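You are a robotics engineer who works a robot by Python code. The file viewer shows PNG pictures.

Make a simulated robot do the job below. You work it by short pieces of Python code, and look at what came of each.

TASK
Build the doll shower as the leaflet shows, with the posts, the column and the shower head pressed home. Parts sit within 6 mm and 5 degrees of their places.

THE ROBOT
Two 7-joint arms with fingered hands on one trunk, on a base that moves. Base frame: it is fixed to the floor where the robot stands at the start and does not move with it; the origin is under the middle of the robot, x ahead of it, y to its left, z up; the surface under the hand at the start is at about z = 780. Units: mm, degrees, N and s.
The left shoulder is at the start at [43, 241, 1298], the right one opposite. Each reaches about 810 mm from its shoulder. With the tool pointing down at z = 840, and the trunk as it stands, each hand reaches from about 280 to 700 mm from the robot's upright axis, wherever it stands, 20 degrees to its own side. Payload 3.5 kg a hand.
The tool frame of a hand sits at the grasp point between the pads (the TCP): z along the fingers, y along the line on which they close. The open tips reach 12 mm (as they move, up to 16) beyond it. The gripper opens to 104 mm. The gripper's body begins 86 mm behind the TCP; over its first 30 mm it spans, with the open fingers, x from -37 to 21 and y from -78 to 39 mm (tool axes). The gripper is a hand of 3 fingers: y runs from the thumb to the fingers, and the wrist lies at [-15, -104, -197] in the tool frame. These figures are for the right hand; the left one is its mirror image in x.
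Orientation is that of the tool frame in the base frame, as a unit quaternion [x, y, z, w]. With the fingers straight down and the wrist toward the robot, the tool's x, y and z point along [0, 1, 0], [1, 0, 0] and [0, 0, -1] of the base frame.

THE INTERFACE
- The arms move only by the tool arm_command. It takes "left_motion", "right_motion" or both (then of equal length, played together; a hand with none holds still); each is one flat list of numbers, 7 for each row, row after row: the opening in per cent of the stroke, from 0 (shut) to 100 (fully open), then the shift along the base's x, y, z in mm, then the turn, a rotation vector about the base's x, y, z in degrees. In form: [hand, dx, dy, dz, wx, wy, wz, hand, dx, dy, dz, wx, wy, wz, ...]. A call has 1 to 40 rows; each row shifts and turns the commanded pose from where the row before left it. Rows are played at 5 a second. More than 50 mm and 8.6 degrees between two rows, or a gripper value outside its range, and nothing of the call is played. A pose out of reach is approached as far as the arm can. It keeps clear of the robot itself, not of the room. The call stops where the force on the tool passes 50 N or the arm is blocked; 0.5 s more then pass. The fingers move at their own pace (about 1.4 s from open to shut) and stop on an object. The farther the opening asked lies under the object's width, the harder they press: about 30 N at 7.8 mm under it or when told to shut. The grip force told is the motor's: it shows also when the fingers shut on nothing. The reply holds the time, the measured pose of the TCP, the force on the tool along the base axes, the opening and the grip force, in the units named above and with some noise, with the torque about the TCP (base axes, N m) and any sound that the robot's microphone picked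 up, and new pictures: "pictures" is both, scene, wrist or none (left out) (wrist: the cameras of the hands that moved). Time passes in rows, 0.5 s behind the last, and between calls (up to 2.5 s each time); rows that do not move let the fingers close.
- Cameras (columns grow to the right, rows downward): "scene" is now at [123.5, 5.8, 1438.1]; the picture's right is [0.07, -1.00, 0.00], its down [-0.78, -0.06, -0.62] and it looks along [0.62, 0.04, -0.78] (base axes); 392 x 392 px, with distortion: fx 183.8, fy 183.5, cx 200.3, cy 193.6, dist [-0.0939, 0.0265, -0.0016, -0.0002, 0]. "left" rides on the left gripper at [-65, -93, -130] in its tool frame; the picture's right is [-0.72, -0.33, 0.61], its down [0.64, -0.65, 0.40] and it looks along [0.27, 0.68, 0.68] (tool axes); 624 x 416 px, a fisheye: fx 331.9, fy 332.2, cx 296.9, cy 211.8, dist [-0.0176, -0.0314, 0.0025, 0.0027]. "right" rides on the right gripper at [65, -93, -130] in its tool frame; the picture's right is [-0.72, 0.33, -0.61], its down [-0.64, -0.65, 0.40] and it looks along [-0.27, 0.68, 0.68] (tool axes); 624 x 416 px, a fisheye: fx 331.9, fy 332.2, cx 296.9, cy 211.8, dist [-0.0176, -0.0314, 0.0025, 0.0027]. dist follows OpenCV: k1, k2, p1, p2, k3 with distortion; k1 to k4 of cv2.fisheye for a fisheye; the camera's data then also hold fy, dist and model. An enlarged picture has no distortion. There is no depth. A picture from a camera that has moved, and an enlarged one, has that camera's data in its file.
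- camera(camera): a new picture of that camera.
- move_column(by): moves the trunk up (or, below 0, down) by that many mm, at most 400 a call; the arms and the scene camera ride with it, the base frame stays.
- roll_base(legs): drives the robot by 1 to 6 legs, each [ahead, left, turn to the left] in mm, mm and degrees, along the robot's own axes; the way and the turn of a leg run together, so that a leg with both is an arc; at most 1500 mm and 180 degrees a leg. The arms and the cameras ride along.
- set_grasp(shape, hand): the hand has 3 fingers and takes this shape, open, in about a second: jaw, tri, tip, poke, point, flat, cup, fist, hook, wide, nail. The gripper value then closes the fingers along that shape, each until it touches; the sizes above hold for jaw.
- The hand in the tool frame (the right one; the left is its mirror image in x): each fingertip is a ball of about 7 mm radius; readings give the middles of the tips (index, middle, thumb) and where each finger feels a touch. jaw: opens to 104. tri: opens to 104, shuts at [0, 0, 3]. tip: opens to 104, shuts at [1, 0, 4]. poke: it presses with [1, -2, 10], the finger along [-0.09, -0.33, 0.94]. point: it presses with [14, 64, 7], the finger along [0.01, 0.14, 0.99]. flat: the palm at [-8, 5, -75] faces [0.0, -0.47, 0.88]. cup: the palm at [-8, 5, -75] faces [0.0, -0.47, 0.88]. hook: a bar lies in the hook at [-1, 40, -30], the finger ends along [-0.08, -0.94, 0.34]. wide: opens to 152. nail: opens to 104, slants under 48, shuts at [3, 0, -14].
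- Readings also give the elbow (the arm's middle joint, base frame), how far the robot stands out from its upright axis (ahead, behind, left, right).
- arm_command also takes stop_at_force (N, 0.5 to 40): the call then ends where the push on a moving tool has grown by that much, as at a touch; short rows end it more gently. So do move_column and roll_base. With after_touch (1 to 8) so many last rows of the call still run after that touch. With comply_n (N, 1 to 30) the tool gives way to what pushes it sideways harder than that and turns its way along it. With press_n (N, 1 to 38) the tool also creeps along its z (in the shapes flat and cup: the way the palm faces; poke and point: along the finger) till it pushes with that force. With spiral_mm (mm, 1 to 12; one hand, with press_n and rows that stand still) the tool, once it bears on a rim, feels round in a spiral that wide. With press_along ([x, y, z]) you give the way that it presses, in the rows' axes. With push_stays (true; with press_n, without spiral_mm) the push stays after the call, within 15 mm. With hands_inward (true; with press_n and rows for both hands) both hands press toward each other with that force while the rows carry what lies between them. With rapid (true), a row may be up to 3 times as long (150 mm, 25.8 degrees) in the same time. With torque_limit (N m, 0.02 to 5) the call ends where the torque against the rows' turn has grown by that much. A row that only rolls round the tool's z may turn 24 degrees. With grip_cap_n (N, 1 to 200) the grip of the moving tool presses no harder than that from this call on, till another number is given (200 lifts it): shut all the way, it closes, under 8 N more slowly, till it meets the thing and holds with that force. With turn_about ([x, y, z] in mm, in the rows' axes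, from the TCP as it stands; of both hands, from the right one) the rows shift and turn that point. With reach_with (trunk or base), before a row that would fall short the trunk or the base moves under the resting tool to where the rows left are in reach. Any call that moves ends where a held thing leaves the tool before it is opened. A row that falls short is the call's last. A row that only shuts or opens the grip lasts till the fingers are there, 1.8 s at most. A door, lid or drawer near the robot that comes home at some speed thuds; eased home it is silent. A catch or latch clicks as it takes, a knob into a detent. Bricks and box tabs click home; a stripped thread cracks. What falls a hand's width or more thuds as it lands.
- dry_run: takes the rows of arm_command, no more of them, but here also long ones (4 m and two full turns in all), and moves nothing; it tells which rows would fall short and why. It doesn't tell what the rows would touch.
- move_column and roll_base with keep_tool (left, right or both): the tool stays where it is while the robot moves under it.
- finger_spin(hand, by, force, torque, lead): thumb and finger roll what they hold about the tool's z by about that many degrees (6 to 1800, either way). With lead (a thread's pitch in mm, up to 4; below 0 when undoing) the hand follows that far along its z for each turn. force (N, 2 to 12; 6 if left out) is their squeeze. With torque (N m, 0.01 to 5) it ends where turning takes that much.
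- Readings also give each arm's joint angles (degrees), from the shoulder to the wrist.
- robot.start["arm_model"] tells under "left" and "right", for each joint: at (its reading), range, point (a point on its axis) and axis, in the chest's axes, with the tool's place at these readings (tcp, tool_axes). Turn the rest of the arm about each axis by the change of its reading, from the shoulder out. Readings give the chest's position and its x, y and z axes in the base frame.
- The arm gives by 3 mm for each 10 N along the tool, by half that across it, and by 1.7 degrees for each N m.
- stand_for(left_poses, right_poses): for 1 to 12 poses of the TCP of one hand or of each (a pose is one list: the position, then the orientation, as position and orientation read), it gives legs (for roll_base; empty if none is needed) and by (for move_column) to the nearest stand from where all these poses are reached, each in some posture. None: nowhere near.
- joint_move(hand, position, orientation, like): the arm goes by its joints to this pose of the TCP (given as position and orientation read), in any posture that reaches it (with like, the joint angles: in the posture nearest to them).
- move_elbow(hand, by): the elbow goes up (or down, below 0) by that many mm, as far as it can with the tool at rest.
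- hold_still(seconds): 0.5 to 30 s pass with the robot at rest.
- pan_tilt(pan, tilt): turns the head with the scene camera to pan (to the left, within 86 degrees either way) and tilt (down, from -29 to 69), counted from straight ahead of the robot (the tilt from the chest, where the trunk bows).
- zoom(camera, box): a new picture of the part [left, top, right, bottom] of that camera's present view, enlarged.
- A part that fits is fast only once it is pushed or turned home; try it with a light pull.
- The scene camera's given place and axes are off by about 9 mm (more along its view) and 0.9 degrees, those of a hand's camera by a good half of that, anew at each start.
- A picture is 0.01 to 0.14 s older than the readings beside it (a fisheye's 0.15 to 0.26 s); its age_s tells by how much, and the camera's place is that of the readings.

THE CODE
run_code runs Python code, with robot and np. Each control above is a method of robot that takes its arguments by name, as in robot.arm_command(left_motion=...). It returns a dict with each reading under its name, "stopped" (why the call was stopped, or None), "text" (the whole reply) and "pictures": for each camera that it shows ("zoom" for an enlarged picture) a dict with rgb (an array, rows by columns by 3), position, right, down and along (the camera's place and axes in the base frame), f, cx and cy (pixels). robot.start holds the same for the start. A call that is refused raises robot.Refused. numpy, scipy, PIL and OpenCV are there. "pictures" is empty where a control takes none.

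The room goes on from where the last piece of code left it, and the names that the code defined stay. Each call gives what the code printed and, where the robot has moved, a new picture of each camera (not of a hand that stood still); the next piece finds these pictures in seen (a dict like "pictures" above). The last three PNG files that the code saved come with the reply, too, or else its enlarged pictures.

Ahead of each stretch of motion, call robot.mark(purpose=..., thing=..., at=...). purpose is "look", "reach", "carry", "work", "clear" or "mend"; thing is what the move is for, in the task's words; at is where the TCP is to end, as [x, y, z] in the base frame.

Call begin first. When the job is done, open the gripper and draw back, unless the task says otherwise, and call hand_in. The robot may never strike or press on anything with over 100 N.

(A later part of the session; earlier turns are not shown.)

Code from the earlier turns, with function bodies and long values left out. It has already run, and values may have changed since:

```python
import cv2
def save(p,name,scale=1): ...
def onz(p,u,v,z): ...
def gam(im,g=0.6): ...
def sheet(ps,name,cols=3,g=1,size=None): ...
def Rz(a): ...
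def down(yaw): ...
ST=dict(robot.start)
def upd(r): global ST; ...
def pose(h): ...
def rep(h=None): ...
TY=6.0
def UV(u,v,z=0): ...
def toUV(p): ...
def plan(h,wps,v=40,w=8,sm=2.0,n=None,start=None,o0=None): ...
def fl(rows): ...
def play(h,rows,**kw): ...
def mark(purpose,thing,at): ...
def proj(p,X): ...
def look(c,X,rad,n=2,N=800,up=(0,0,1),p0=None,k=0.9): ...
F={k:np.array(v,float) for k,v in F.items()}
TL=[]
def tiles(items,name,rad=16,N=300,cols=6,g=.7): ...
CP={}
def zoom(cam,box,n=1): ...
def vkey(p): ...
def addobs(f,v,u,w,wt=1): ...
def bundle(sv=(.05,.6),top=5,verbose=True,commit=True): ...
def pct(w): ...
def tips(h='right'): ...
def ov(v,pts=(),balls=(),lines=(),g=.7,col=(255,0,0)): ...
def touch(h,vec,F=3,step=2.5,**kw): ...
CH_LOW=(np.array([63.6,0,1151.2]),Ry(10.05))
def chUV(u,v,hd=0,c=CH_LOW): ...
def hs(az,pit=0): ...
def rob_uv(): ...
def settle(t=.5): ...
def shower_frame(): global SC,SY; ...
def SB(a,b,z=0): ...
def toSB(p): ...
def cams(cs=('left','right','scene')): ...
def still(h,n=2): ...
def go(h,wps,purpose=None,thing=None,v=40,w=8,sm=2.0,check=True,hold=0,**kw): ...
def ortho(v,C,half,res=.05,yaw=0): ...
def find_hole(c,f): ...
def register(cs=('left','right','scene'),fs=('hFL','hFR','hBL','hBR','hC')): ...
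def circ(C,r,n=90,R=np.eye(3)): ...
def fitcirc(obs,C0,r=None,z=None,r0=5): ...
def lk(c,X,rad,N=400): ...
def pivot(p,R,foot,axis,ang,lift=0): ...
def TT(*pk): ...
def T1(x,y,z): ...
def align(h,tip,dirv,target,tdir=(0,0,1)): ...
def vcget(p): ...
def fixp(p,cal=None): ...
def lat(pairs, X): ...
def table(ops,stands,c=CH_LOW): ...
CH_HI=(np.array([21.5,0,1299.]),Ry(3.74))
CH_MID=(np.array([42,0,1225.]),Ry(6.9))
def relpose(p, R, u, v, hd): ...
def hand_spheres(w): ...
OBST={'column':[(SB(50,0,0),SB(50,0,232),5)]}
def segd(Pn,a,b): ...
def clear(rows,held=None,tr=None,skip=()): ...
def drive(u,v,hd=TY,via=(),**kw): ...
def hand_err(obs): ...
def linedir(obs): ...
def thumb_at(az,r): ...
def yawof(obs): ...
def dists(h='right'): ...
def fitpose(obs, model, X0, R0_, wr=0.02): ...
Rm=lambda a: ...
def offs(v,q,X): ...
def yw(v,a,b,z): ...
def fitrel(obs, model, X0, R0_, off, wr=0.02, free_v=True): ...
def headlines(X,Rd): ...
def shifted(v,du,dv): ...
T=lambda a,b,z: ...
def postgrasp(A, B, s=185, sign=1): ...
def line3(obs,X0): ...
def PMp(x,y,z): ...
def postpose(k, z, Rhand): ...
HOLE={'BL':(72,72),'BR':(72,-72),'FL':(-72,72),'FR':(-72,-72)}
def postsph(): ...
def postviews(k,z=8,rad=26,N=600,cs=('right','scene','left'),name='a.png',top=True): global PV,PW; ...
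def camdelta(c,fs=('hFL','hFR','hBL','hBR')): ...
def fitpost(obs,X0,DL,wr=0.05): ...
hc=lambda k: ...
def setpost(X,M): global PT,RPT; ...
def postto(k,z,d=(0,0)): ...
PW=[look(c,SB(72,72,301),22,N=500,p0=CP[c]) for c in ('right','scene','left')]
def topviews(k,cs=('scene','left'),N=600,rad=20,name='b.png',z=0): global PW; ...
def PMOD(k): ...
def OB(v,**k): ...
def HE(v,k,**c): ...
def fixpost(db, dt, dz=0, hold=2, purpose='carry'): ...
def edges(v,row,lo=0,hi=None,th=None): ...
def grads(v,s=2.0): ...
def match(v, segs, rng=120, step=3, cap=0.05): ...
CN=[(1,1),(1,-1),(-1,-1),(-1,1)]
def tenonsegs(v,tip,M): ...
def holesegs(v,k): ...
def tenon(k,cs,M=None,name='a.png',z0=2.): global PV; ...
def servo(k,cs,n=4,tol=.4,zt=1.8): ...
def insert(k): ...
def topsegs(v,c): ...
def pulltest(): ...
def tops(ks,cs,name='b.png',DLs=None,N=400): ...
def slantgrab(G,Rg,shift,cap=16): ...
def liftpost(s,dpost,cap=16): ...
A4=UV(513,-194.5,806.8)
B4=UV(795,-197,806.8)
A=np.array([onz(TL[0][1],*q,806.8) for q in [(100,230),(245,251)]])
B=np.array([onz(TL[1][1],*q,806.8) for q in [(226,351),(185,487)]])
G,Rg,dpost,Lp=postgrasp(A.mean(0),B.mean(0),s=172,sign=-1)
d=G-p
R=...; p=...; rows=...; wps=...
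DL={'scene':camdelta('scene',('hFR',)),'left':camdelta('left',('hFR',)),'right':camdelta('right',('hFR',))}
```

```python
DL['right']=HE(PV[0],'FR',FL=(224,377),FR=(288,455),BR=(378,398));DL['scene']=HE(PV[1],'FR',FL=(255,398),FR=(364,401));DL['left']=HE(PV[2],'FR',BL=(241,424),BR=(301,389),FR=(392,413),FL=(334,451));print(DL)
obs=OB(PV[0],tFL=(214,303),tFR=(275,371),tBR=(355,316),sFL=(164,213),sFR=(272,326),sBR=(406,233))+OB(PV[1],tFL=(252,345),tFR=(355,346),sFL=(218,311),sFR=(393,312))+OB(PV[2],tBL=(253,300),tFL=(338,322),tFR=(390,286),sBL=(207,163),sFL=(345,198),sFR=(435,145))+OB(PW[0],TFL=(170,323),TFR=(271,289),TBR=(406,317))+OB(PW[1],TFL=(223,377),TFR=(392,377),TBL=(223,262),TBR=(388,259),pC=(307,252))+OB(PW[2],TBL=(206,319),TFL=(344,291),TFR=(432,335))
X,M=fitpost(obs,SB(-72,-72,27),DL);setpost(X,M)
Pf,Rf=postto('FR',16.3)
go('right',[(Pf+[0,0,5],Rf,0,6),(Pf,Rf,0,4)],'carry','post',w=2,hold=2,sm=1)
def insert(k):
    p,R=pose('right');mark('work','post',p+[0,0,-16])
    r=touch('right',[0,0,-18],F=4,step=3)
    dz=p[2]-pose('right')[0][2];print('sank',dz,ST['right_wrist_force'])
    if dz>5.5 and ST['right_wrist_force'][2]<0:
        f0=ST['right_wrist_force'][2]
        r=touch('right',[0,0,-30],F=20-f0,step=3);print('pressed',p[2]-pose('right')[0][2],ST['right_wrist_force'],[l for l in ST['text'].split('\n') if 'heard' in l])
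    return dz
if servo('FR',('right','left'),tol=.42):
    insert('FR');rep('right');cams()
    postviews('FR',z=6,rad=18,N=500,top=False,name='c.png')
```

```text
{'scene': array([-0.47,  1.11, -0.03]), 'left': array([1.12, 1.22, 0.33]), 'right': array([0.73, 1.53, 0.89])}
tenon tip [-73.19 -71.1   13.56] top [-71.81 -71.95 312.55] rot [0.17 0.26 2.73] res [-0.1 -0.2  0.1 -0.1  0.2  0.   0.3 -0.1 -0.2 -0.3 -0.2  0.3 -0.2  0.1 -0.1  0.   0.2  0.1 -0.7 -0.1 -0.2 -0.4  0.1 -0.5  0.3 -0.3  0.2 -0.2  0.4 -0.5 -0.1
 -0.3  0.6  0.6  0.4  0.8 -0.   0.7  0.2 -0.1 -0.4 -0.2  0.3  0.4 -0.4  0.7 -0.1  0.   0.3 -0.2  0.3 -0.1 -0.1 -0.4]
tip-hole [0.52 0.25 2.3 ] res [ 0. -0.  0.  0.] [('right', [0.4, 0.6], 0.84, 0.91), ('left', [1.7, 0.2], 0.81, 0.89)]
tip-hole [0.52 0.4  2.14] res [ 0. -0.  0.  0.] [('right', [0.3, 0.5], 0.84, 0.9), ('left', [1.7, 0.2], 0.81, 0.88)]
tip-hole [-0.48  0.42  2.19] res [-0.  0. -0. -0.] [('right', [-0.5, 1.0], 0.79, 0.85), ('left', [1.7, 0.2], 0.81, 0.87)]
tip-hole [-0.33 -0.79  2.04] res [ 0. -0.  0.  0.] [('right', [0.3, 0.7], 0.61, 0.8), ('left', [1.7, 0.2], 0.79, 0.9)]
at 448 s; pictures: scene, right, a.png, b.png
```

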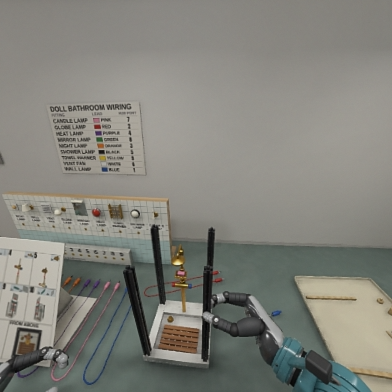

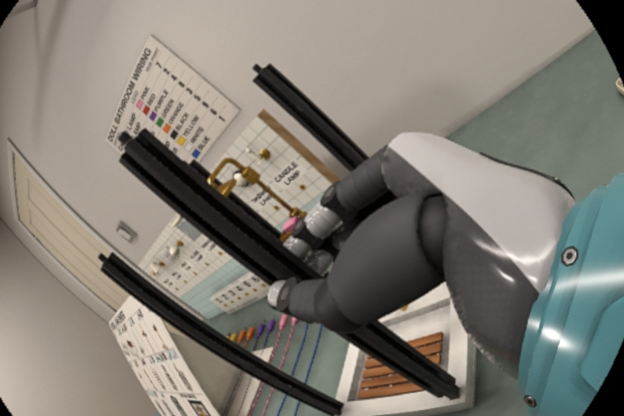

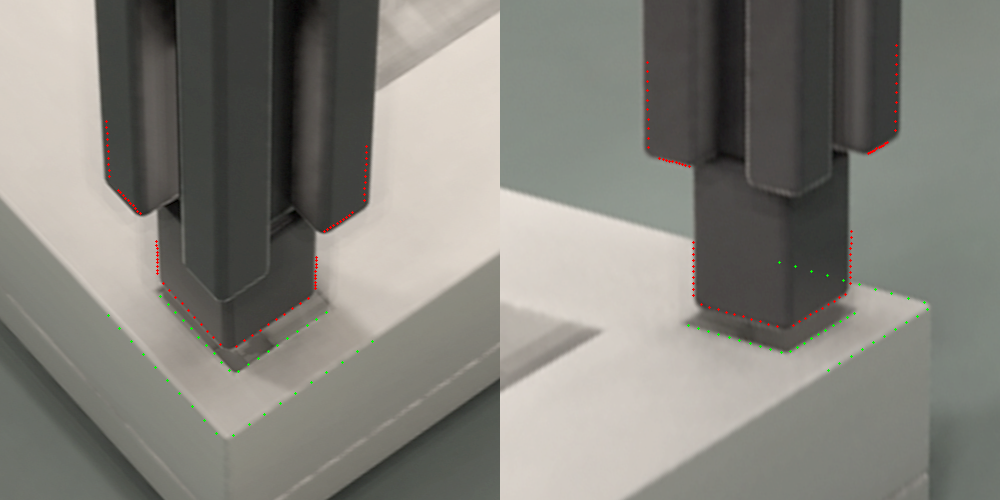

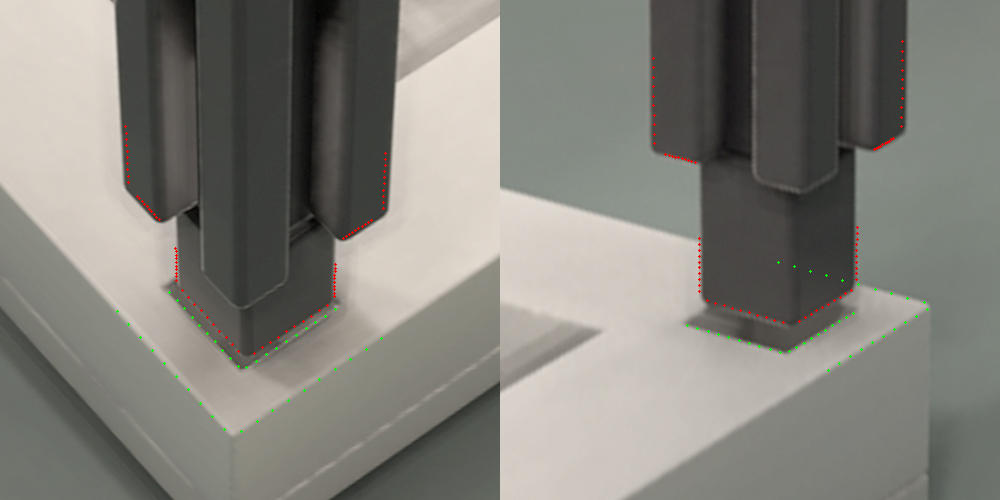

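```python
if servo('FR',('right','left'),n=2,tol=.62):
    insert('FR');rep('right');cams()
    postviews('FR',z=6,rad=18,N=500,top=False,name='c.png')
```

```text
tip-hole [0.55 0.48 1.72] res [ 0. -0.  0.  0.] [('right', [0.2, 1.2], 0.83, 0.91), ('left', [1.7, 0.1], 0.81, 0.9)]
STOPPED: stopped in row 5 (right hand): the force on the tool changed by as much as was asked; the commanded pose now lies on the row's line, as far along as the tool got
sank 6.5 [-1.1, -0.9, -2.2]
STOPPED: stopped in row 10 (right hand): the force on the tool changed by as much as was asked; the commanded pose now lies on the row's line, as far along as the tool got
pressed 20.200000000000045 [-0.7, -0.4, 3.6] ['heard: snap']
right [491.4 347.4 974. ] z [-0.04  1.    0.03] y [1.   0.04 0.02] w 12.3 gf 15.7 F [-0.7, -0.4, 3.6] M [0.01, -0.02, -0.02] q [17.2, 28.4, -37.8, 124.1, 29.2, -17.2, 89.2] el [226.6, -65.2, 881.5]
base [50.0, 282.4, 5.8] chest [113.2, 291.7, 1153.1] stopped stopped in row 10 (right hand): the force on the tool changed by as much as was asked; the commanded pose now lies on the row's line, as far along as the tool got
right_fingertips: [[5.0, 10.6, 3.4], [-11.1, 10.7, 3.5], [5.2, -13.6, 2.0]]
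right_touch: [[4.8, 7.3, 3.9], [-11.3, 6.4, 2.8], [4.8, -9.4, 1.8]]
right joints allow a turn about the tool's z of: [130.0, -360.0]
heard: snap
stopped in row 10 (right hand): the force on the tool changed by as much as was asked; the commanded pose now lies on the row's line, as far along as the tool got
at 452 s; pictures: scene, right, a.png, c.png
```

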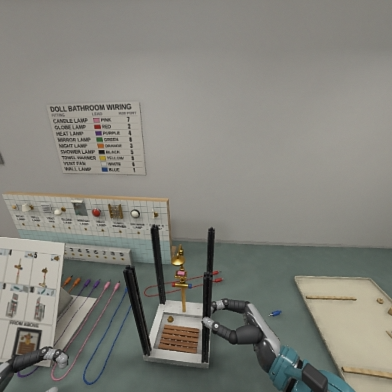

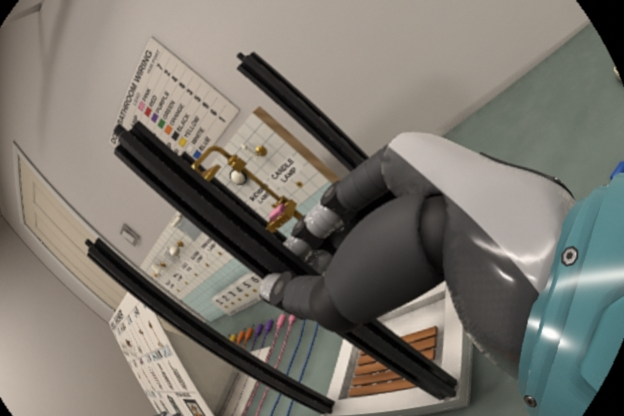

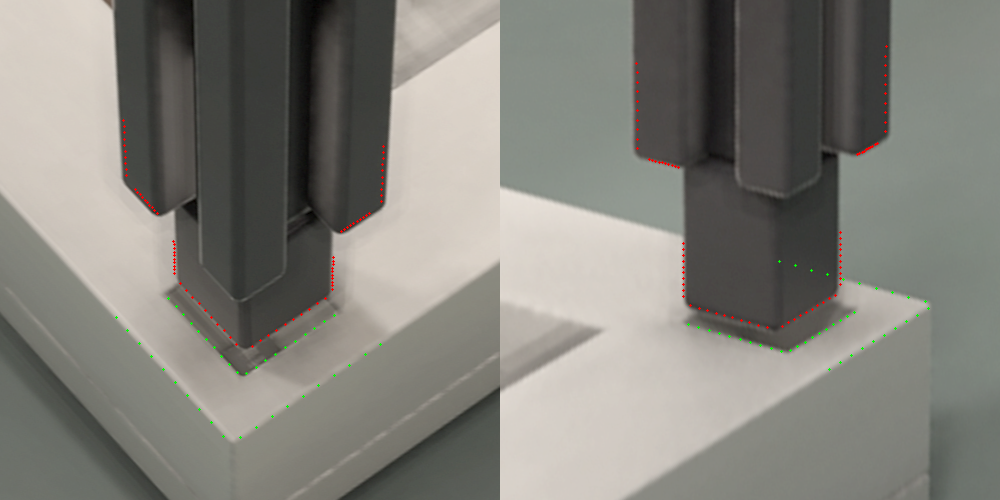

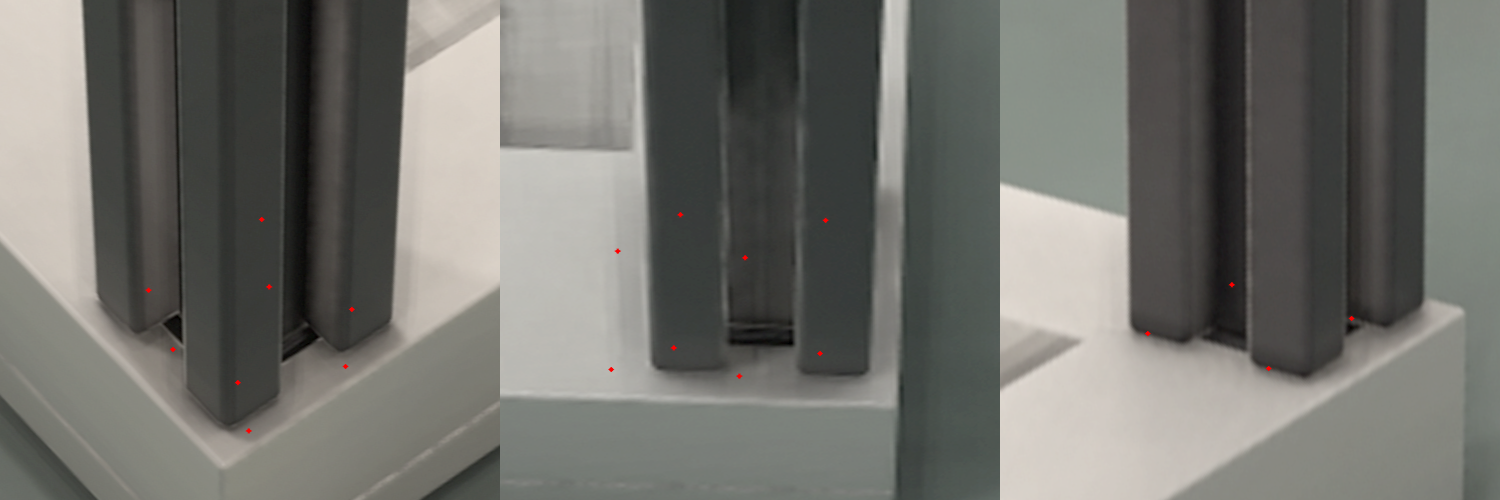

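```python
pulltest();cams()
def corner_segs(sa,sb,L=30):
    return [(SB(sa*81.8,sb*81,0),SB(sa*81.8,sb*(81-L),0),SB(sa*90,sb*72,0)),(SB(sa*81,sb*81.8,0),SB(sa*(81-L),sb*81.8,0),SB(sa*72,sb*90,0))]
def basesegs(v,k):
    c=SB(*HOLE[k],0);C=np.array([c+Rz(SY)@[x*7.45,y*7.45,0] for x,y in CN]);u=proj(v,C)[:,0];i,j=u.argmin(),u.argmax();e=np.array([0,0,1.])
    return [(C[m]+e*1,C[m]+e*10,c+e*5) for m in (i,j)]
def corners(c,ks=('FL','FR','BL','BR'),name='a.png'):
    ims=[];out={}
    for k in ks:
        sa,sb=np.sign(HOLE[k]);X=SB(sa*78,sb*78,0);v=look(c,X,22,N=400,p0=CP[c]);s=v['f']/np.linalg.norm(X-v['position'])
        h,sc_=match(v,corner_segs(sa,sb,20)+basesegs(v,k),30,2);Xc=SB(sa*81.8,sb*81.8,0);q=proj(v,Xc)[0]+h;out[k]=(v,q,Xc,sc_)
        print(c,k,np.round((onz(v,*q,SC[2])-Xc)@Rz(SY),2),round(float(sc_),2))
        im=gam(v['rgb'],.7).copy()
        for q in v['ov'][0]: cv2.circle(im,(int(round(q[0])),int(round(q[1]))),1,(255,0,0),-1)
        ims.append(im)
    sheet(ims,name,4);return out
oS=corners('scene');oL=corners('left',('FL','FR','BL'),'b.png')
```

```text
pull -5.5
relaxed [0.3, 0.5, -2.8]
scene FL [-1.15 -1.07  0.  ] 0.7
scene FR [ 0.32 -1.2   0.  ] 0.92
scene BL [-0.66  0.5   0.  ] 0.48
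scene BR [-2.31 -1.28  0.  ] 0.26
left FL [-3.26 -0.46  0.  ] 0.86
left FR [-2.05 -0.07  0.  ] 0.72
left BL [-4.81  1.16  0.  ] 0.63
at 454 s; pictures: scene, a.png, b.png
```

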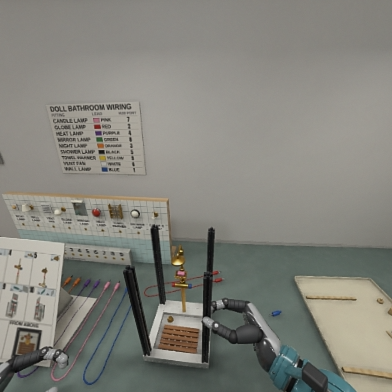

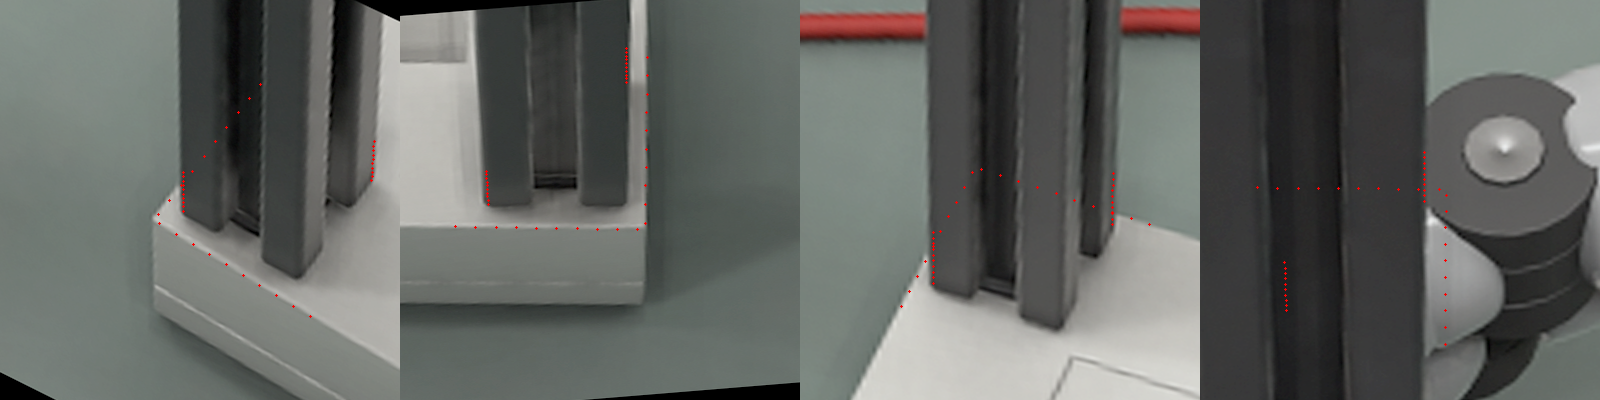

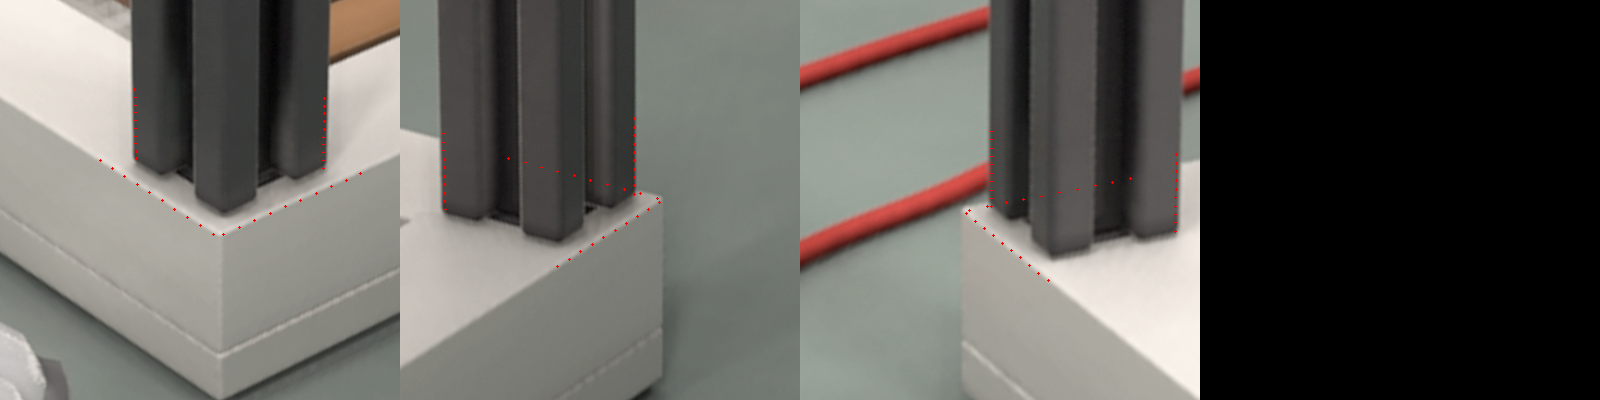

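```python
SC=SB(-0.35,-0.35,0);SY=SY+0.53
for k in HOLE: F['h'+k]=SB(*HOLE[k],0)
F['hC']=SB(50,0,0)
def cdelta(o,ks): return hand_err([(o[k][0],*o[k][1],SB(*(np.sign(HOLE[k])*81.8),0)) for k in ks])
DL={'scene':cdelta(oS,('FL','FR')),'left':cdelta(oL,('FL','FR','BL'))};print(DL,SC,SY)
T_=tops(['FR','FL','BL','BR'],('scene','left'))
```

```text
{'scene': array([ 0.18,  0.09, -0.27]), 'left': array([1.42, 0.38, 0.84])} [553.97 429.14 803.45] 5.514024188962664
FR top off [ 1.45 -0.29  0.  ] [('scene', np.float64(0.3), 0.77), ('left', np.float64(-1.0), 0.99)]
FL top off [0.03 0.72 0.  ] [('scene', np.float64(-0.6), 0.84), ('left', np.float64(-0.6), 0.98)]
BL top off [-1.54 -0.56  0.  ] [('scene', np.float64(-0.0), 0.62), ('left', np.float64(1.2), 0.98)]
BR top off [ 0.61 -0.81  0.  ] [('scene', np.float64(0.8), 0.58), ('left', np.float64(0.2), 0.82)]
at 454 s; pictures: b.png
```

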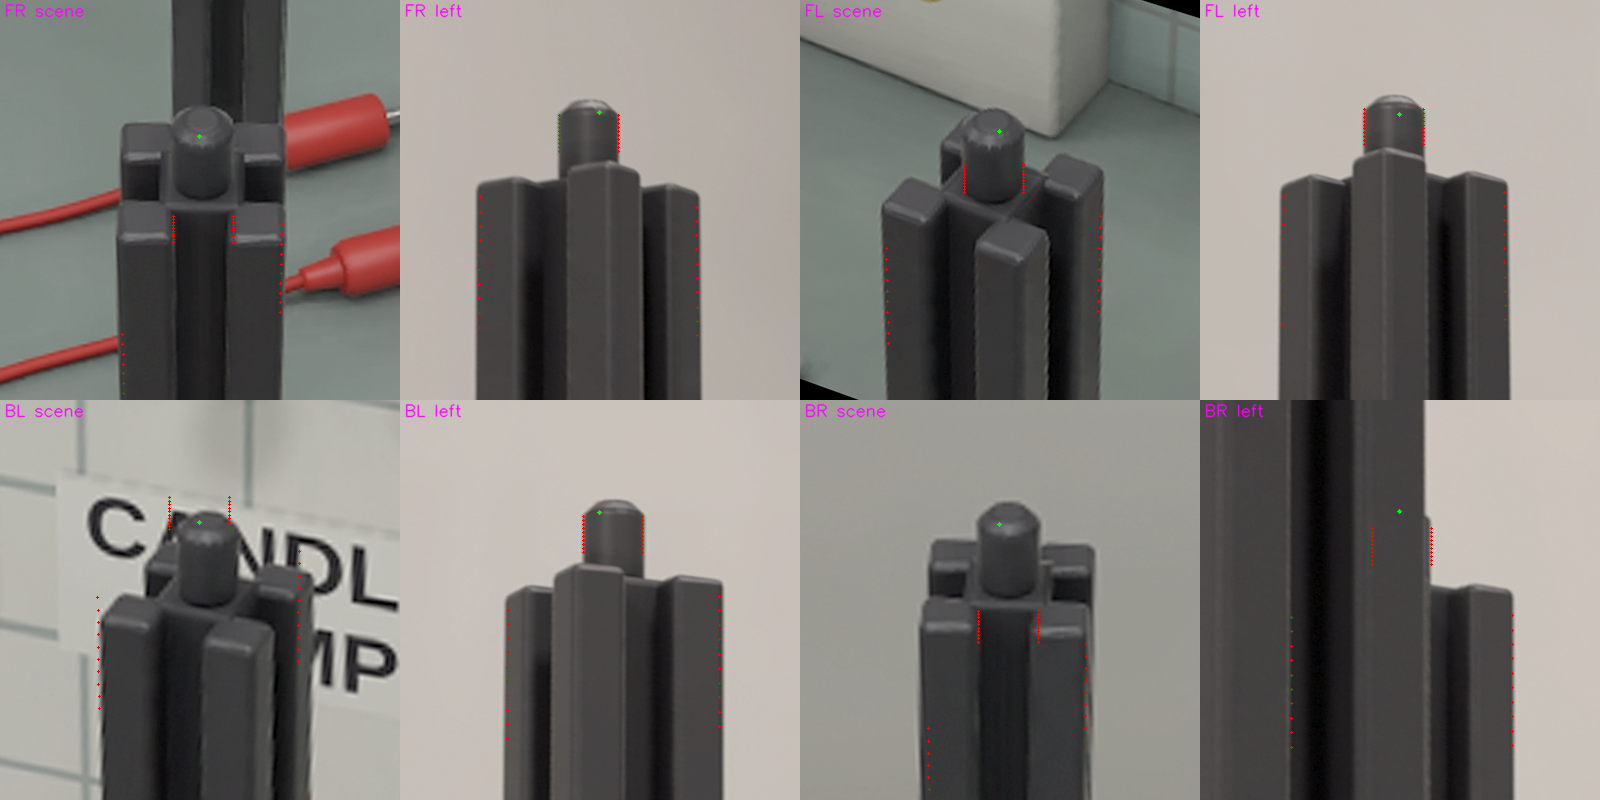

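```python
print(CH_LOW,CH_MID,CH_HI); print([l for l in ST['text'].split('\n') if 'trunk' in l or 'stands' in l])
U=lambda a,b,z:toUV(SB(a,b,z))
ops={'back top':(U(72,-39,405),down(180)),'back low':(U(72,-39,135),down(180)),'back topC':(U(72,0,405),down(180)),'back lowC':(U(72,0,267),down(180))}
for c in (CH_MID,CH_HI): table(ops,[(170,100,45),(170,100,70),(170,0,60),(170,200,45),(170,200,70),(170,280,60),(170,280,30)],c)
ops={'left top':(U(0,72,405),down(-90)),'left low':(U(0,72,110),down(-90))}
for c in (CH_MID,CH_HI): table(ops,[(100,450,0),(100,560,0),(60,650,0),(150,400,30),(150,300,45),(100,650,-20),(20,560,0)],c)
ops={'right top':(U(0,-72,445),down(90)),'right low':(U(0,-72,110),down(90))}
for c in (CH_MID,CH_HI): table(ops,[(100,280,0),(100,180,0),(140,100,0),(100,100,20),(100,0,30),(50,280,0),(170,100,45)],c)
ops={'tile2':(np.array([600,-526,892.]),down(0)),'tile2 up':(np.array([600,-526,1030.]),down(0)),'tile5':(np.array([702,-526,892.]),down(0)),'border1':(np.array([498,-526,812.]),down(0)),'glass':(np.array([731,-526,930.]),down(0))}
for c in (CH_MID,CH_HI): table(ops,[(80,-130,0),(120,-60,0),(150,0,0),(100,-200,0),(170,-100,20),(170,-200,45),(150,50,-20)],c)
```

```text
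(array([  63.6,    0. , 1151.2]), array([[ 0.98,  0.  ,  0.17],
       [ 0.  ,  1.  ,  0.  ],
       [-0.17,  0.  ,  0.98]])) (array([  42.,    0., 1225.]), array([[ 0.99,  0.  ,  0.12],
       [ 0.  ,  1.  ,  0.  ],
       [-0.12,  0.  ,  0.99]])) (array([  21.5,    0. , 1299. ]), array([[ 1.  ,  0.  ,  0.07],
       [ 0.  ,  1.  ,  0.  ],
       [-0.07,  0.  ,  1.  ]]))
['trunk travel left (down, up): [-248.0, 506.0]', 'stands out: [494.0, 240.0, 500.0, 441.0]']
             (170, 100, 45)  (170, 100, 70)  (170, 0, 60)    (170, 200, 45)  (170, 200, 70)  (170, 280, 60)  (170, 280, 30) 
back top     567/ 1/-114/-109 481/12/-103/ -95       none      507/ 8/-107/-103 433/10/-105/ -99 427/ 9/-106/-105 525/ 4/-111/-116 
back low     544/27/ -88/-114 453/34/ -79/-105 555/26/ -89/-112 481/32/ -83/-111 402/36/ -77/-110 395/36/ -77/-115 499/29/ -86/-120 
back topC          none      504/11/-104/ -95       none      529/ 7/-108/-105 450/10/-104/ -97 441/ 9/-105/-102 544/ 3/-112/-116 
back lowC    566/13/-102/-113 472/24/ -91/ -97 580/ 9/-106/-114 499/20/ -93/-106 414/25/ -90/-100 403/24/ -91/-104 514/18/ -97/-115 
             (170, 100, 45)  (170, 100, 70)  (170, 0, 60)    (170, 200, 45)  (170, 200, 70)  (170, 280, 60)  (170, 280, 30) 
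back top     567/ 7/-108/-114 475/19/ -96/ -98 578/ 5/-110/-113 505/15/-100/-107 422/17/ -96/-101 416/16/ -98/-107 523/10/-104/-120 
back low     580/20/ -92/-130 490/37/ -78/-110       none      519/34/ -81/-119 439/40/ -75/-113 433/39/ -76/-117 537/29/ -86/-128 
back topC          none      499/17/ -98/ -98       none      528/13/-102/-109 441/18/ -96/ -99 432/17/ -97/-104 543/ 8/-107/-118 
back lowC          none      489/28/ -87/-102       none      518/25/ -90/-112 428/28/ -81/-106 419/26/ -82/-111 533/21/ -94/-121 
             (100, 450, 0)   (100, 560, 0)   (60, 650, 0)    (150, 400, 30)  (150, 300, 45)  (100, 650, -20) (20, 560, 0)   
left top           none      510/10/-103/ 132 513/10/-105/ 126 452/ 7/-107/ 162 468/ 1/-111/ 171 556/ 7/-106/ 115 578/ 2/-113/ 111 
left low     549/ 8/-107/ 155 489/12/ -88/ 160 492/21/ -93/ 151 428/ 6/-107/-166 445/11/-103/-161 537/14/-101/ 138 559/17/ -98/ 139 
             (100, 450, 0)   (100, 560, 0)   (60, 650, 0)    (150, 400, 30)  (150, 300, 45)  (100, 650, -20) (20, 560, 0)   
left top     564/ 1/-114/ 137 506/14/-100/ 140 510/15/-100/ 131 445/ 4/ -97/ 165 463/-1/   0/   0 552/ 9/-104/ 121 577/ 8/-107/ 117 
left low           none      529/17/ -98/ 154 533/25/ -90/ 145 471/ 0/ -99/-172 488/ 4/-102/-168 573/ 6/ -96/ 123       none      
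             (100, 280, 0)   (100, 180, 0)   (140, 100, 0)   (100, 100, 20)  (100, 0, 30)    (50, 280, 0)    (170, 100, 45) 
right top    524/35/ -80/ -33 561/17/ -77/ -37 572/ 3/ -75/ -33 524/36/ -70/ -18 547/32/ -71/ -15 567/26/ -85/ -48 386/35/ -73/  16 
right low    487/42/ -51/ -40 527/24/ -51/ -37 539/12/ -51/ -29 488/42/ -45/ -14 512/38/ -44/  -9 533/35/ -55/ -53 334/22/ -36/  39 
             (100, 280, 0)   (100, 180, 0)   (140, 100, 0)   (100, 100, 20)  (100, 0, 30)    (50, 280, 0)    (170, 100, 45) 
right top    515/38/ -73/ -37 553/19/ -71/ -38 563/ 7/ -68/ -33 516/38/ -65/ -18 540/33/ -65/ -15 561/28/ -79/ -50 366/30/ -54/  13 
right low    527/36/ -50/ -53 565/16/ -49/ -55 574/ 3/ -48/ -50 528/36/ -43/ -28 552/30/ -41/ -26 572/23/ -56/ -72 384/35/ -33/  33 
             (80, -130, 0)   (120, -60, 0)   (150, 0, 0)     (100, -200, 0)  (170, -100, 20) (170, -200, 45) (150, 50, -20) 
tile2        415/43/ -41/  46 417/44/ -35/  31 434/49/ -32/  11 373/32/ -47/  68 328/21/ -80/  -9 276/ 9/ -60/   3 522/62/ -40/ -13 
tile2 up     393/37/ -58/  36 395/38/ -58/  21 413/43/ -64/   6 349/26/ -60/  54 300/15/ -97/-122 242/ 2/-102/   5 505/58/ -54/  -7 
tile5        505/69/ -46/  24 498/70/ -41/  14 507/69/ -40/   0 467/59/ -50/  44 395/38/ -61/  11 331/22/ -70/   6       none      
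border1      371/32/ -75/ -13 385/35/ -72/ -21 411/42/ -69/ -28 331/22/ -76/  -8 329/21/ -59/ -21 303/ 9/-106/ -72 485/65/ -29/ -12 
glass        523/62/ -46/  20 515/65/ -45/  10 521/63/ -44/  -2 485/63/ -52/  38 406/41/ -64/  14 338/23/ -79/   7       none      
             (80, -130, 0)   (120, -60, 0)   (150, 0, 0)     (100, -200, 0)  (170, -100, 20) (170, -200, 45) (150, 50, -20) 
tile2        461/57/ -33/  47 461/57/ -28/  31 476/62/ -21/  10 423/46/ -42/  66 371/32/ -66/ -11 315/18/ -58/  -5 564/39/ -59/ -42 
tile2 up     417/44/ -47/  40 418/44/ -43/  26 433/49/ -41/   9 375/33/ -51/  60 315/18/ -96/  -6 247/ 3/ -84/   3 528/59/ -47/ -13 
tile5        547/50/ -29/  18 540/54/ -27/   5 547/50/ -58/ -28 511/66/ -42/  37 436/49/ -58/   1 368/31/ -63/   0       none      
border1      432/48/ -28/  78 442/51/ -16/  82 463/58/  -5/ 107 396/38/ -41/  91 382/28/ -50/ -27 352/11/ -95/ -85 537/55/ -23/ -34 
glass        560/42/ -58/ -15 551/48/ -61/ -21 556/45/ -60/ -27 524/61/ -42/  34 441/51/ -59/   7 368/31/ -69/   4       none
at 454 s; pictures: none, as the robot has not moved
```

```python
fixpost(np.zeros(3),Rz(SY)@[-1.6,0.2,0],-1.5,1,'work')
p,R=pose('right');mark('clear','post',p+Rz(SY)@[0,-60,0])
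play('right',[[pct(30),0,0,0,0,0,0]])
OBST['posts']=[(SB(*HOLE[k],0),SB(*HOLE[k],290),11) for k in HOLE]
wps=[(p+Rz(SY)@[0,-30,2],R,pct(30),14),(UV(560,170,960),hs(TY+88,25),pct(24),35),(UV(570,-20,890),hs(TY+90,70)),(UV(545,-190,852),down(TY),pct(14))]
rows=plan('right',wps,v=42,w=8);print(len(rows),dists(),clear(rows))
go('right',wps,'reach','wall tile',v=42,w=8)
cams(('scene','left'));oS=corners('scene',('FL','FR'),'c.png');DL['scene']=cdelta(oS,('FL','FR'))
T_=tops(['FR','FL','BL','BR'],('scene','left'));TOPS0={k:(CP['scene'],) for k in T_};VT0=[look('scene',SB(*HOLE[k],286),19,N=400,p0=CP['scene']) for k in HOLE]
mark('reach','wall tile',UV(615,-465,1022))
upd(robot.move_column(by=170))
drive(148,0)
upd(robot.pan_tilt(pan=-42,tilt=38))
rep()
cams(('right','scene'))
sheet([look(c,UV(620,-526,860),150,N=900,p0=CP[c]) for c in ('right','scene')],'a.png',2,g=.8)
```

```text
18 [323. 320. 316. 311. 309. 311. 314. 318. 322. 328. 333. 339. 345. 352. 361. 371. 379. 383.] {'column': (86.3, 0), 'rack': (236.4, 17), 'posts': (0.7, 0), 'z>810': (30.0, 17)}
scene FL [-0.11  0.06  0.  ] 0.68
scene FR [ 0.   -0.11  0.  ] 0.92
FR top off [-0.52  0.18  0.  ] [('scene', np.float64(-0.2), 0.76), ('left', np.float64(0.3), 0.97)]
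FL top off [0.03 0.72 0.  ] [('scene', np.float64(-0.6), 0.85), ('left', np.float64(-0.6), 0.98)]
BL top off [-1.54 -0.51  0.  ] [('scene', np.float64(-0.1), 0.61), ('left', np.float64(1.2), 0.98)]
BR top off [ 0.16 -0.34  0.  ] [('scene', np.float64(0.3), 0.66), ('left', np.float64(0.1), 0.83)]
drive -> [151.35   2.09] 5.7 None
left [ 463.9  353.7 1059.2] z [ 0.46 -0.85 -0.26] y [ 0.88  0.47 -0.  ] w 31.0 gf 0.1 F [-0.9, -0.2, 0.1] M [-0.02, 0.0, -0.01] q [-28.6, 19.7, 32.1, 121.8, 96.6, -49.4, 15.5] el [26.8, 364.7, 1072.2]
right [ 658.9 -398.7 1022.4] z [-0.    0.01 -1.  ] y [ 0.99  0.11 -0.  ] w 13.4 gf 0.1 F [-0.6, 0.0, 0.2] M [0.01, 0.0, 0.03] q [29.6, 80.7, -38.6, 100.7, 66.0, -45.2, 22.8] el [291.2, -505.3, 1274.0]
base [150.4, 17.9, 5.7] chest [167.3, 20.3, 1321.9] stopped None
left_fingertips: [[-5.5, 21.7, 4.2], [11.5, 21.8, 3.2], [0.3, -24.2, 2.6]]
right_fingertips: [[6.5, 13.5, 3.6], [-10.4, 13.9, 4.1], [0.2, -15.9, 2.7]]
at 476 s; pictures: scene, right, left, c.png, b.png, a.png
```

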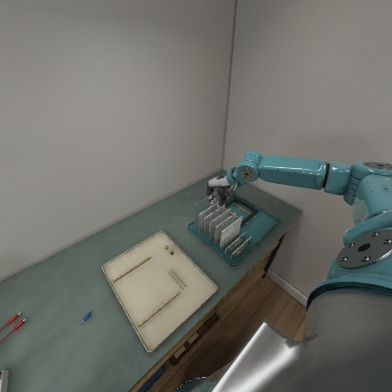

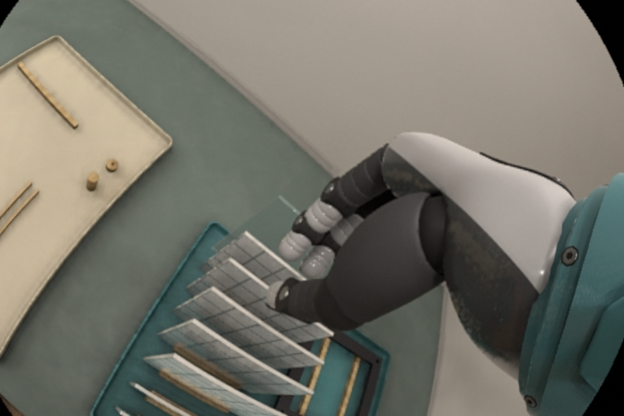

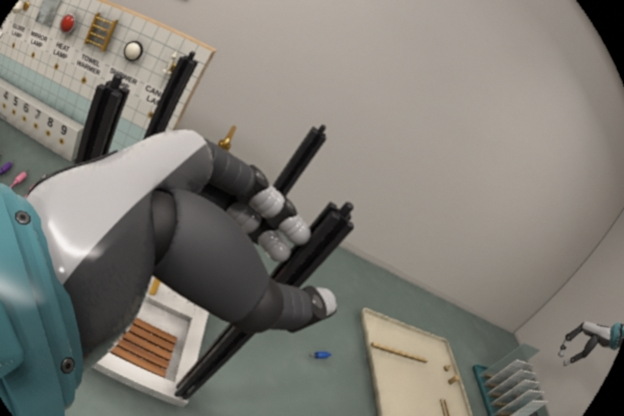

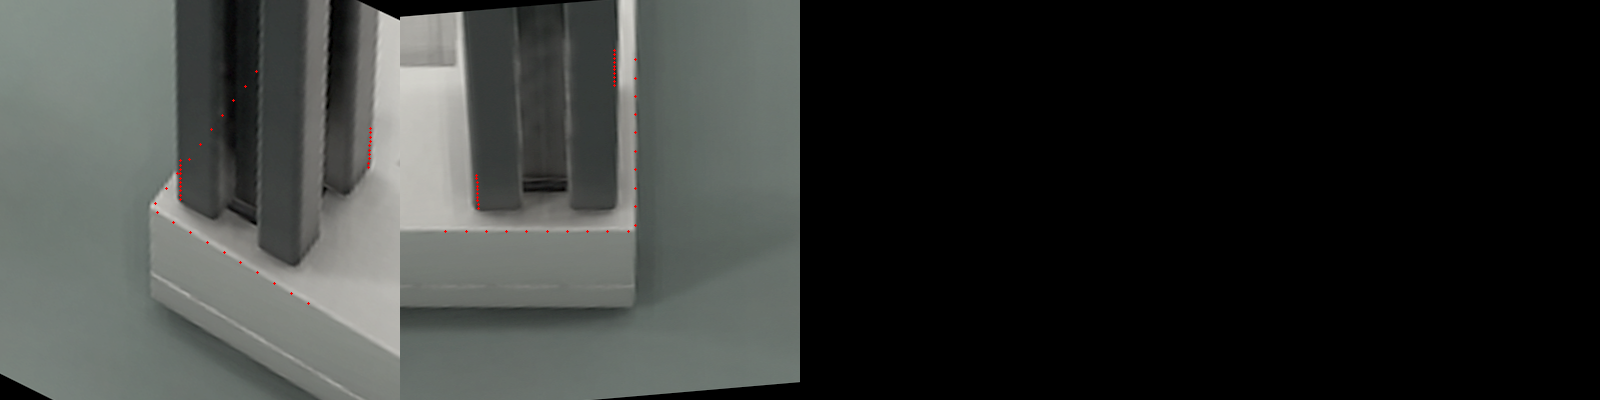

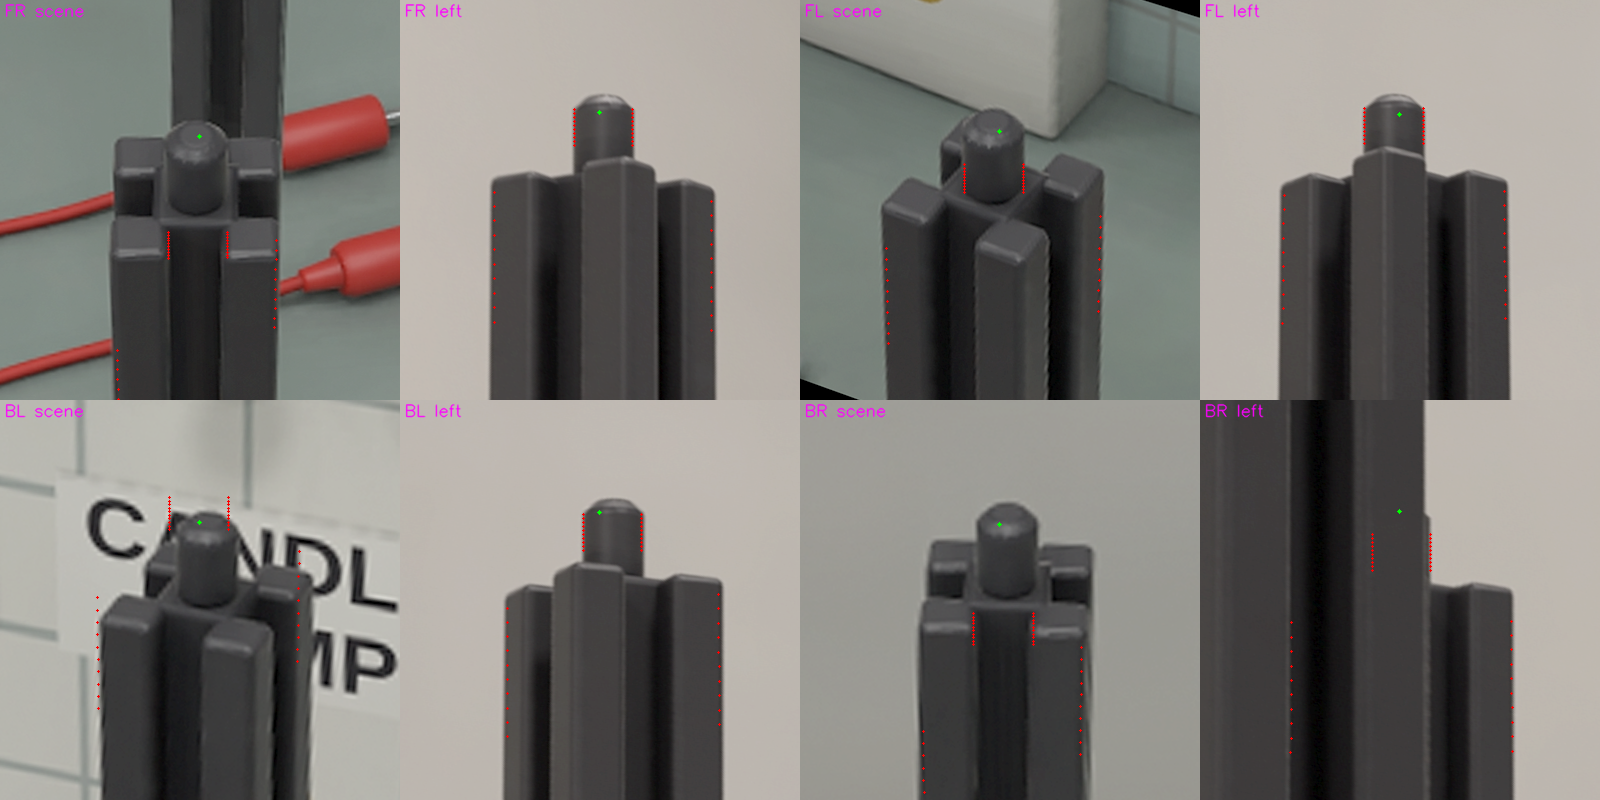

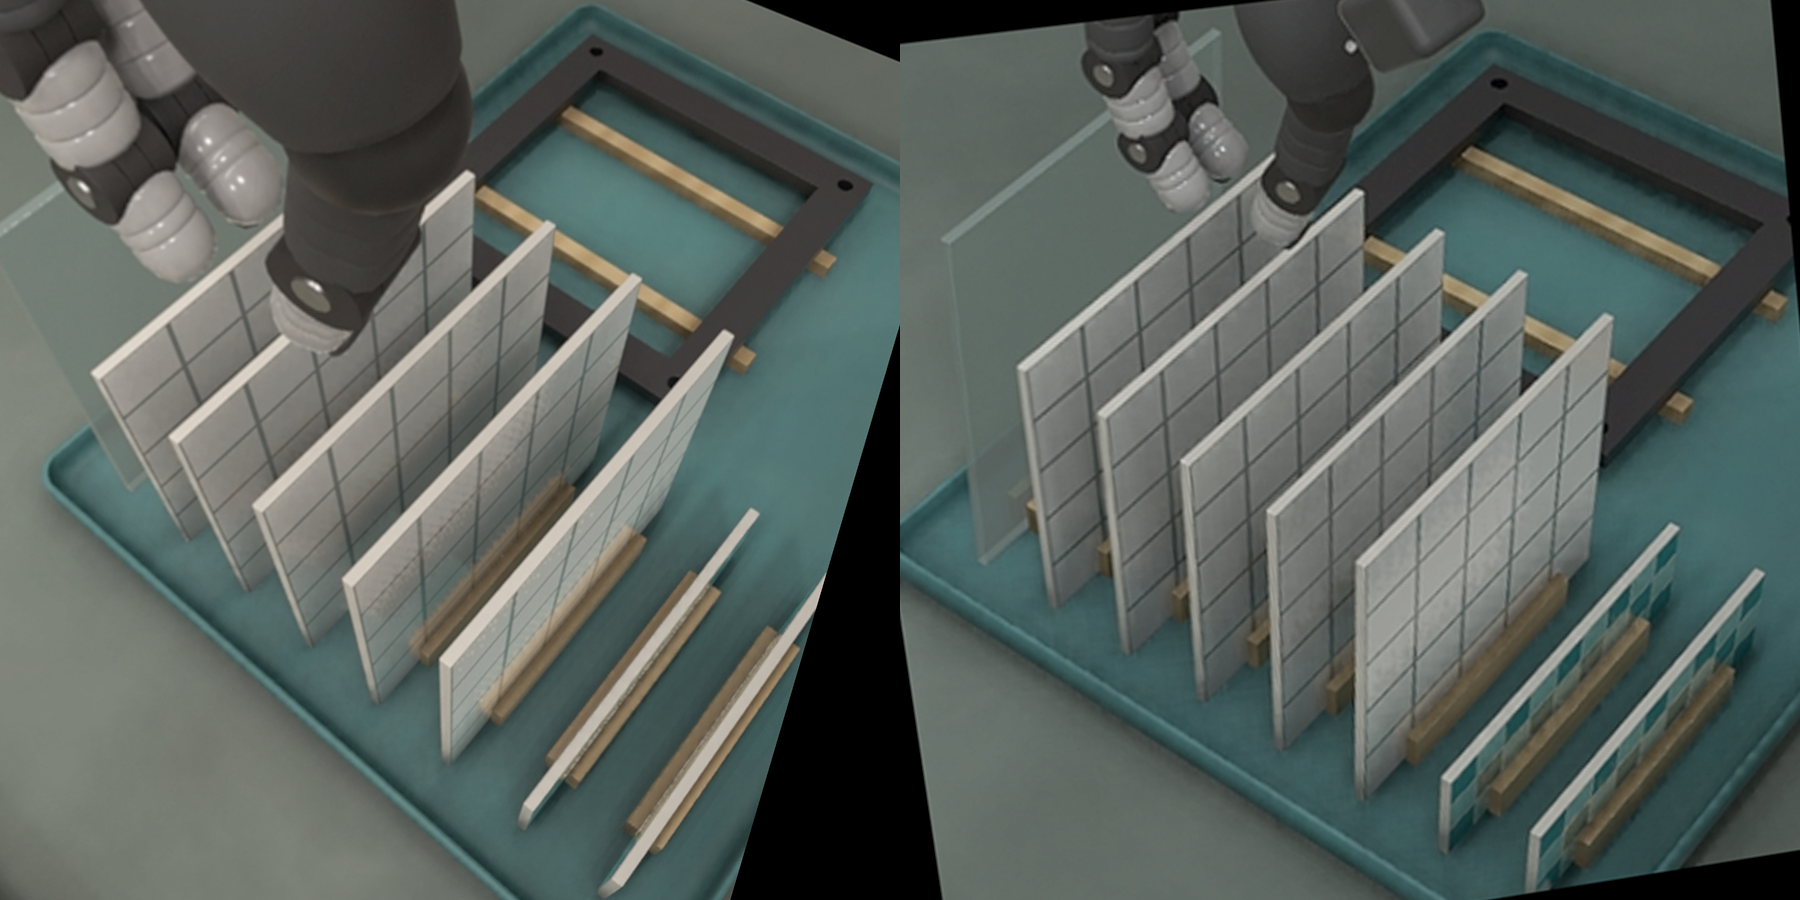

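```python
import inspect
print(pose('left')[0], toUV(pose('left')[0]))
```

```text
[ 463.9  353.7 1059.2] [ 498.33  303.27 1059.2 ]
at 476 s; pictures: none, as the robot has not moved
```

```python
print({k:v for k,v in ST.items() if k!='text'})
print(toUV(tips('left')[0]),toUV(tips('left')[1]),toUV(tips('left')[2]), np.round(pose('left')[1],2))
cams()
save(gam(CP['left']['rgb'],.7),'a.png')
```

```text
{'stopped': None, 'clock': 475.6, 'left_position': [463.9, 353.7, 1059.2], 'left_orientation': [0.406, 0.681, -0.313, 0.522], 'left_wrist_force': [-0.9, -0.2, 0.1], 'left_moment': [-0.02, 0.0, -0.01], 'left_grip_width': 31.0, 'left_finger_force': 0.1, 'left_shape': 'jaw', 'left_fingertips': [[-5.5, 21.7, 4.2], [11.5, 21.8, 3.2], [0.3, -24.2, 2.6]], 'left_joint angles': [-28.6, 19.7, 32.1, 121.8, 96.6, -49.4, 15.5], 'left_elbow': [26.8, 364.7, 1072.2], 'right_position': [658.9, -398.7, 1022.4], 'right_orientation': [0.666, 0.746, 0.001, -0.003], 'right_wrist_force': [-0.6, 0.0, 0.2], 'right_moment': [0.01, 0.0, 0.03], 'right_grip_width': 13.4, 'right_finger_force': 0.1, 'right_shape': 'jaw', 'right_fingertips': [[6.5, 13.5, 3.6], [-10.4, 13.9, 4.1], [0.2, -15.9, 2.7]], 'right_joint angles': [29.6, 80.7, -38.6, 100.7, 66.0, -45.2, 22.8], 'right_elbow': [291.2, -505.3, 1274.0], 'trunk travel left (down, up)': [-418.0, 337.0], 'robot x, y, heading': [150.4, 17.9, 5.7], 'stands out': [517.0, 240.0, 501.0, 597.0], 'chest position': [167.3, 20.3, 1321.9], 'chest axes': [[0.993, 0.1057, -0.0529], [-0.1059, 0.9944, 0.0], [0.0526, 0.0056, 0.9986]], 'head pan, tilt': [-42.1, 38.0]}
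[ 520.5   306.44 1063.37] [ 518.52  311.42 1047.21] [ 476.86  291.84 1058.3 ] [[-0.12  0.88  0.46]
 [ 0.23  0.47 -0.85]
 [-0.97 -0.   -0.26]]
at 476 s; pictures: a.png
```

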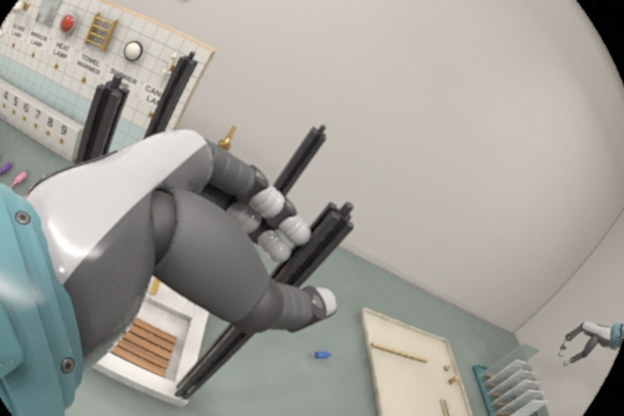

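```python
ims=[]
for k in ('FR','BR','FL','BL'):
    c0=SB(*HOLE[k],270);v=look('left',c0,45,N=480,p0=CP['left'])
    ims.append(ov(v,lines=[np.array([SB(*HOLE[k],200),SB(*HOLE[k],291.5)])]))
v=look('left',SB(*HOLE['FR'],10),40,N=480,p0=CP['left']);ims.append(ov(v,lines=[np.array([SB(*HOLE['FR'],0),SB(*HOLE['FR'],60)]),np.array([SB(-81.8,-40,0),SB(-81.8,-81.8,0),SB(-40,-81.8,0)])]))
v=look('left',SB(*HOLE['FR'],160),170,N=480,p0=CP['left']);ims.append(ov(v,lines=[np.array([SB(*HOLE['FR'],0),SB(*HOLE['FR'],291)])]))
sheet(ims,'a.png',3)
```

```text
at 476 s; pictures: a.png
```

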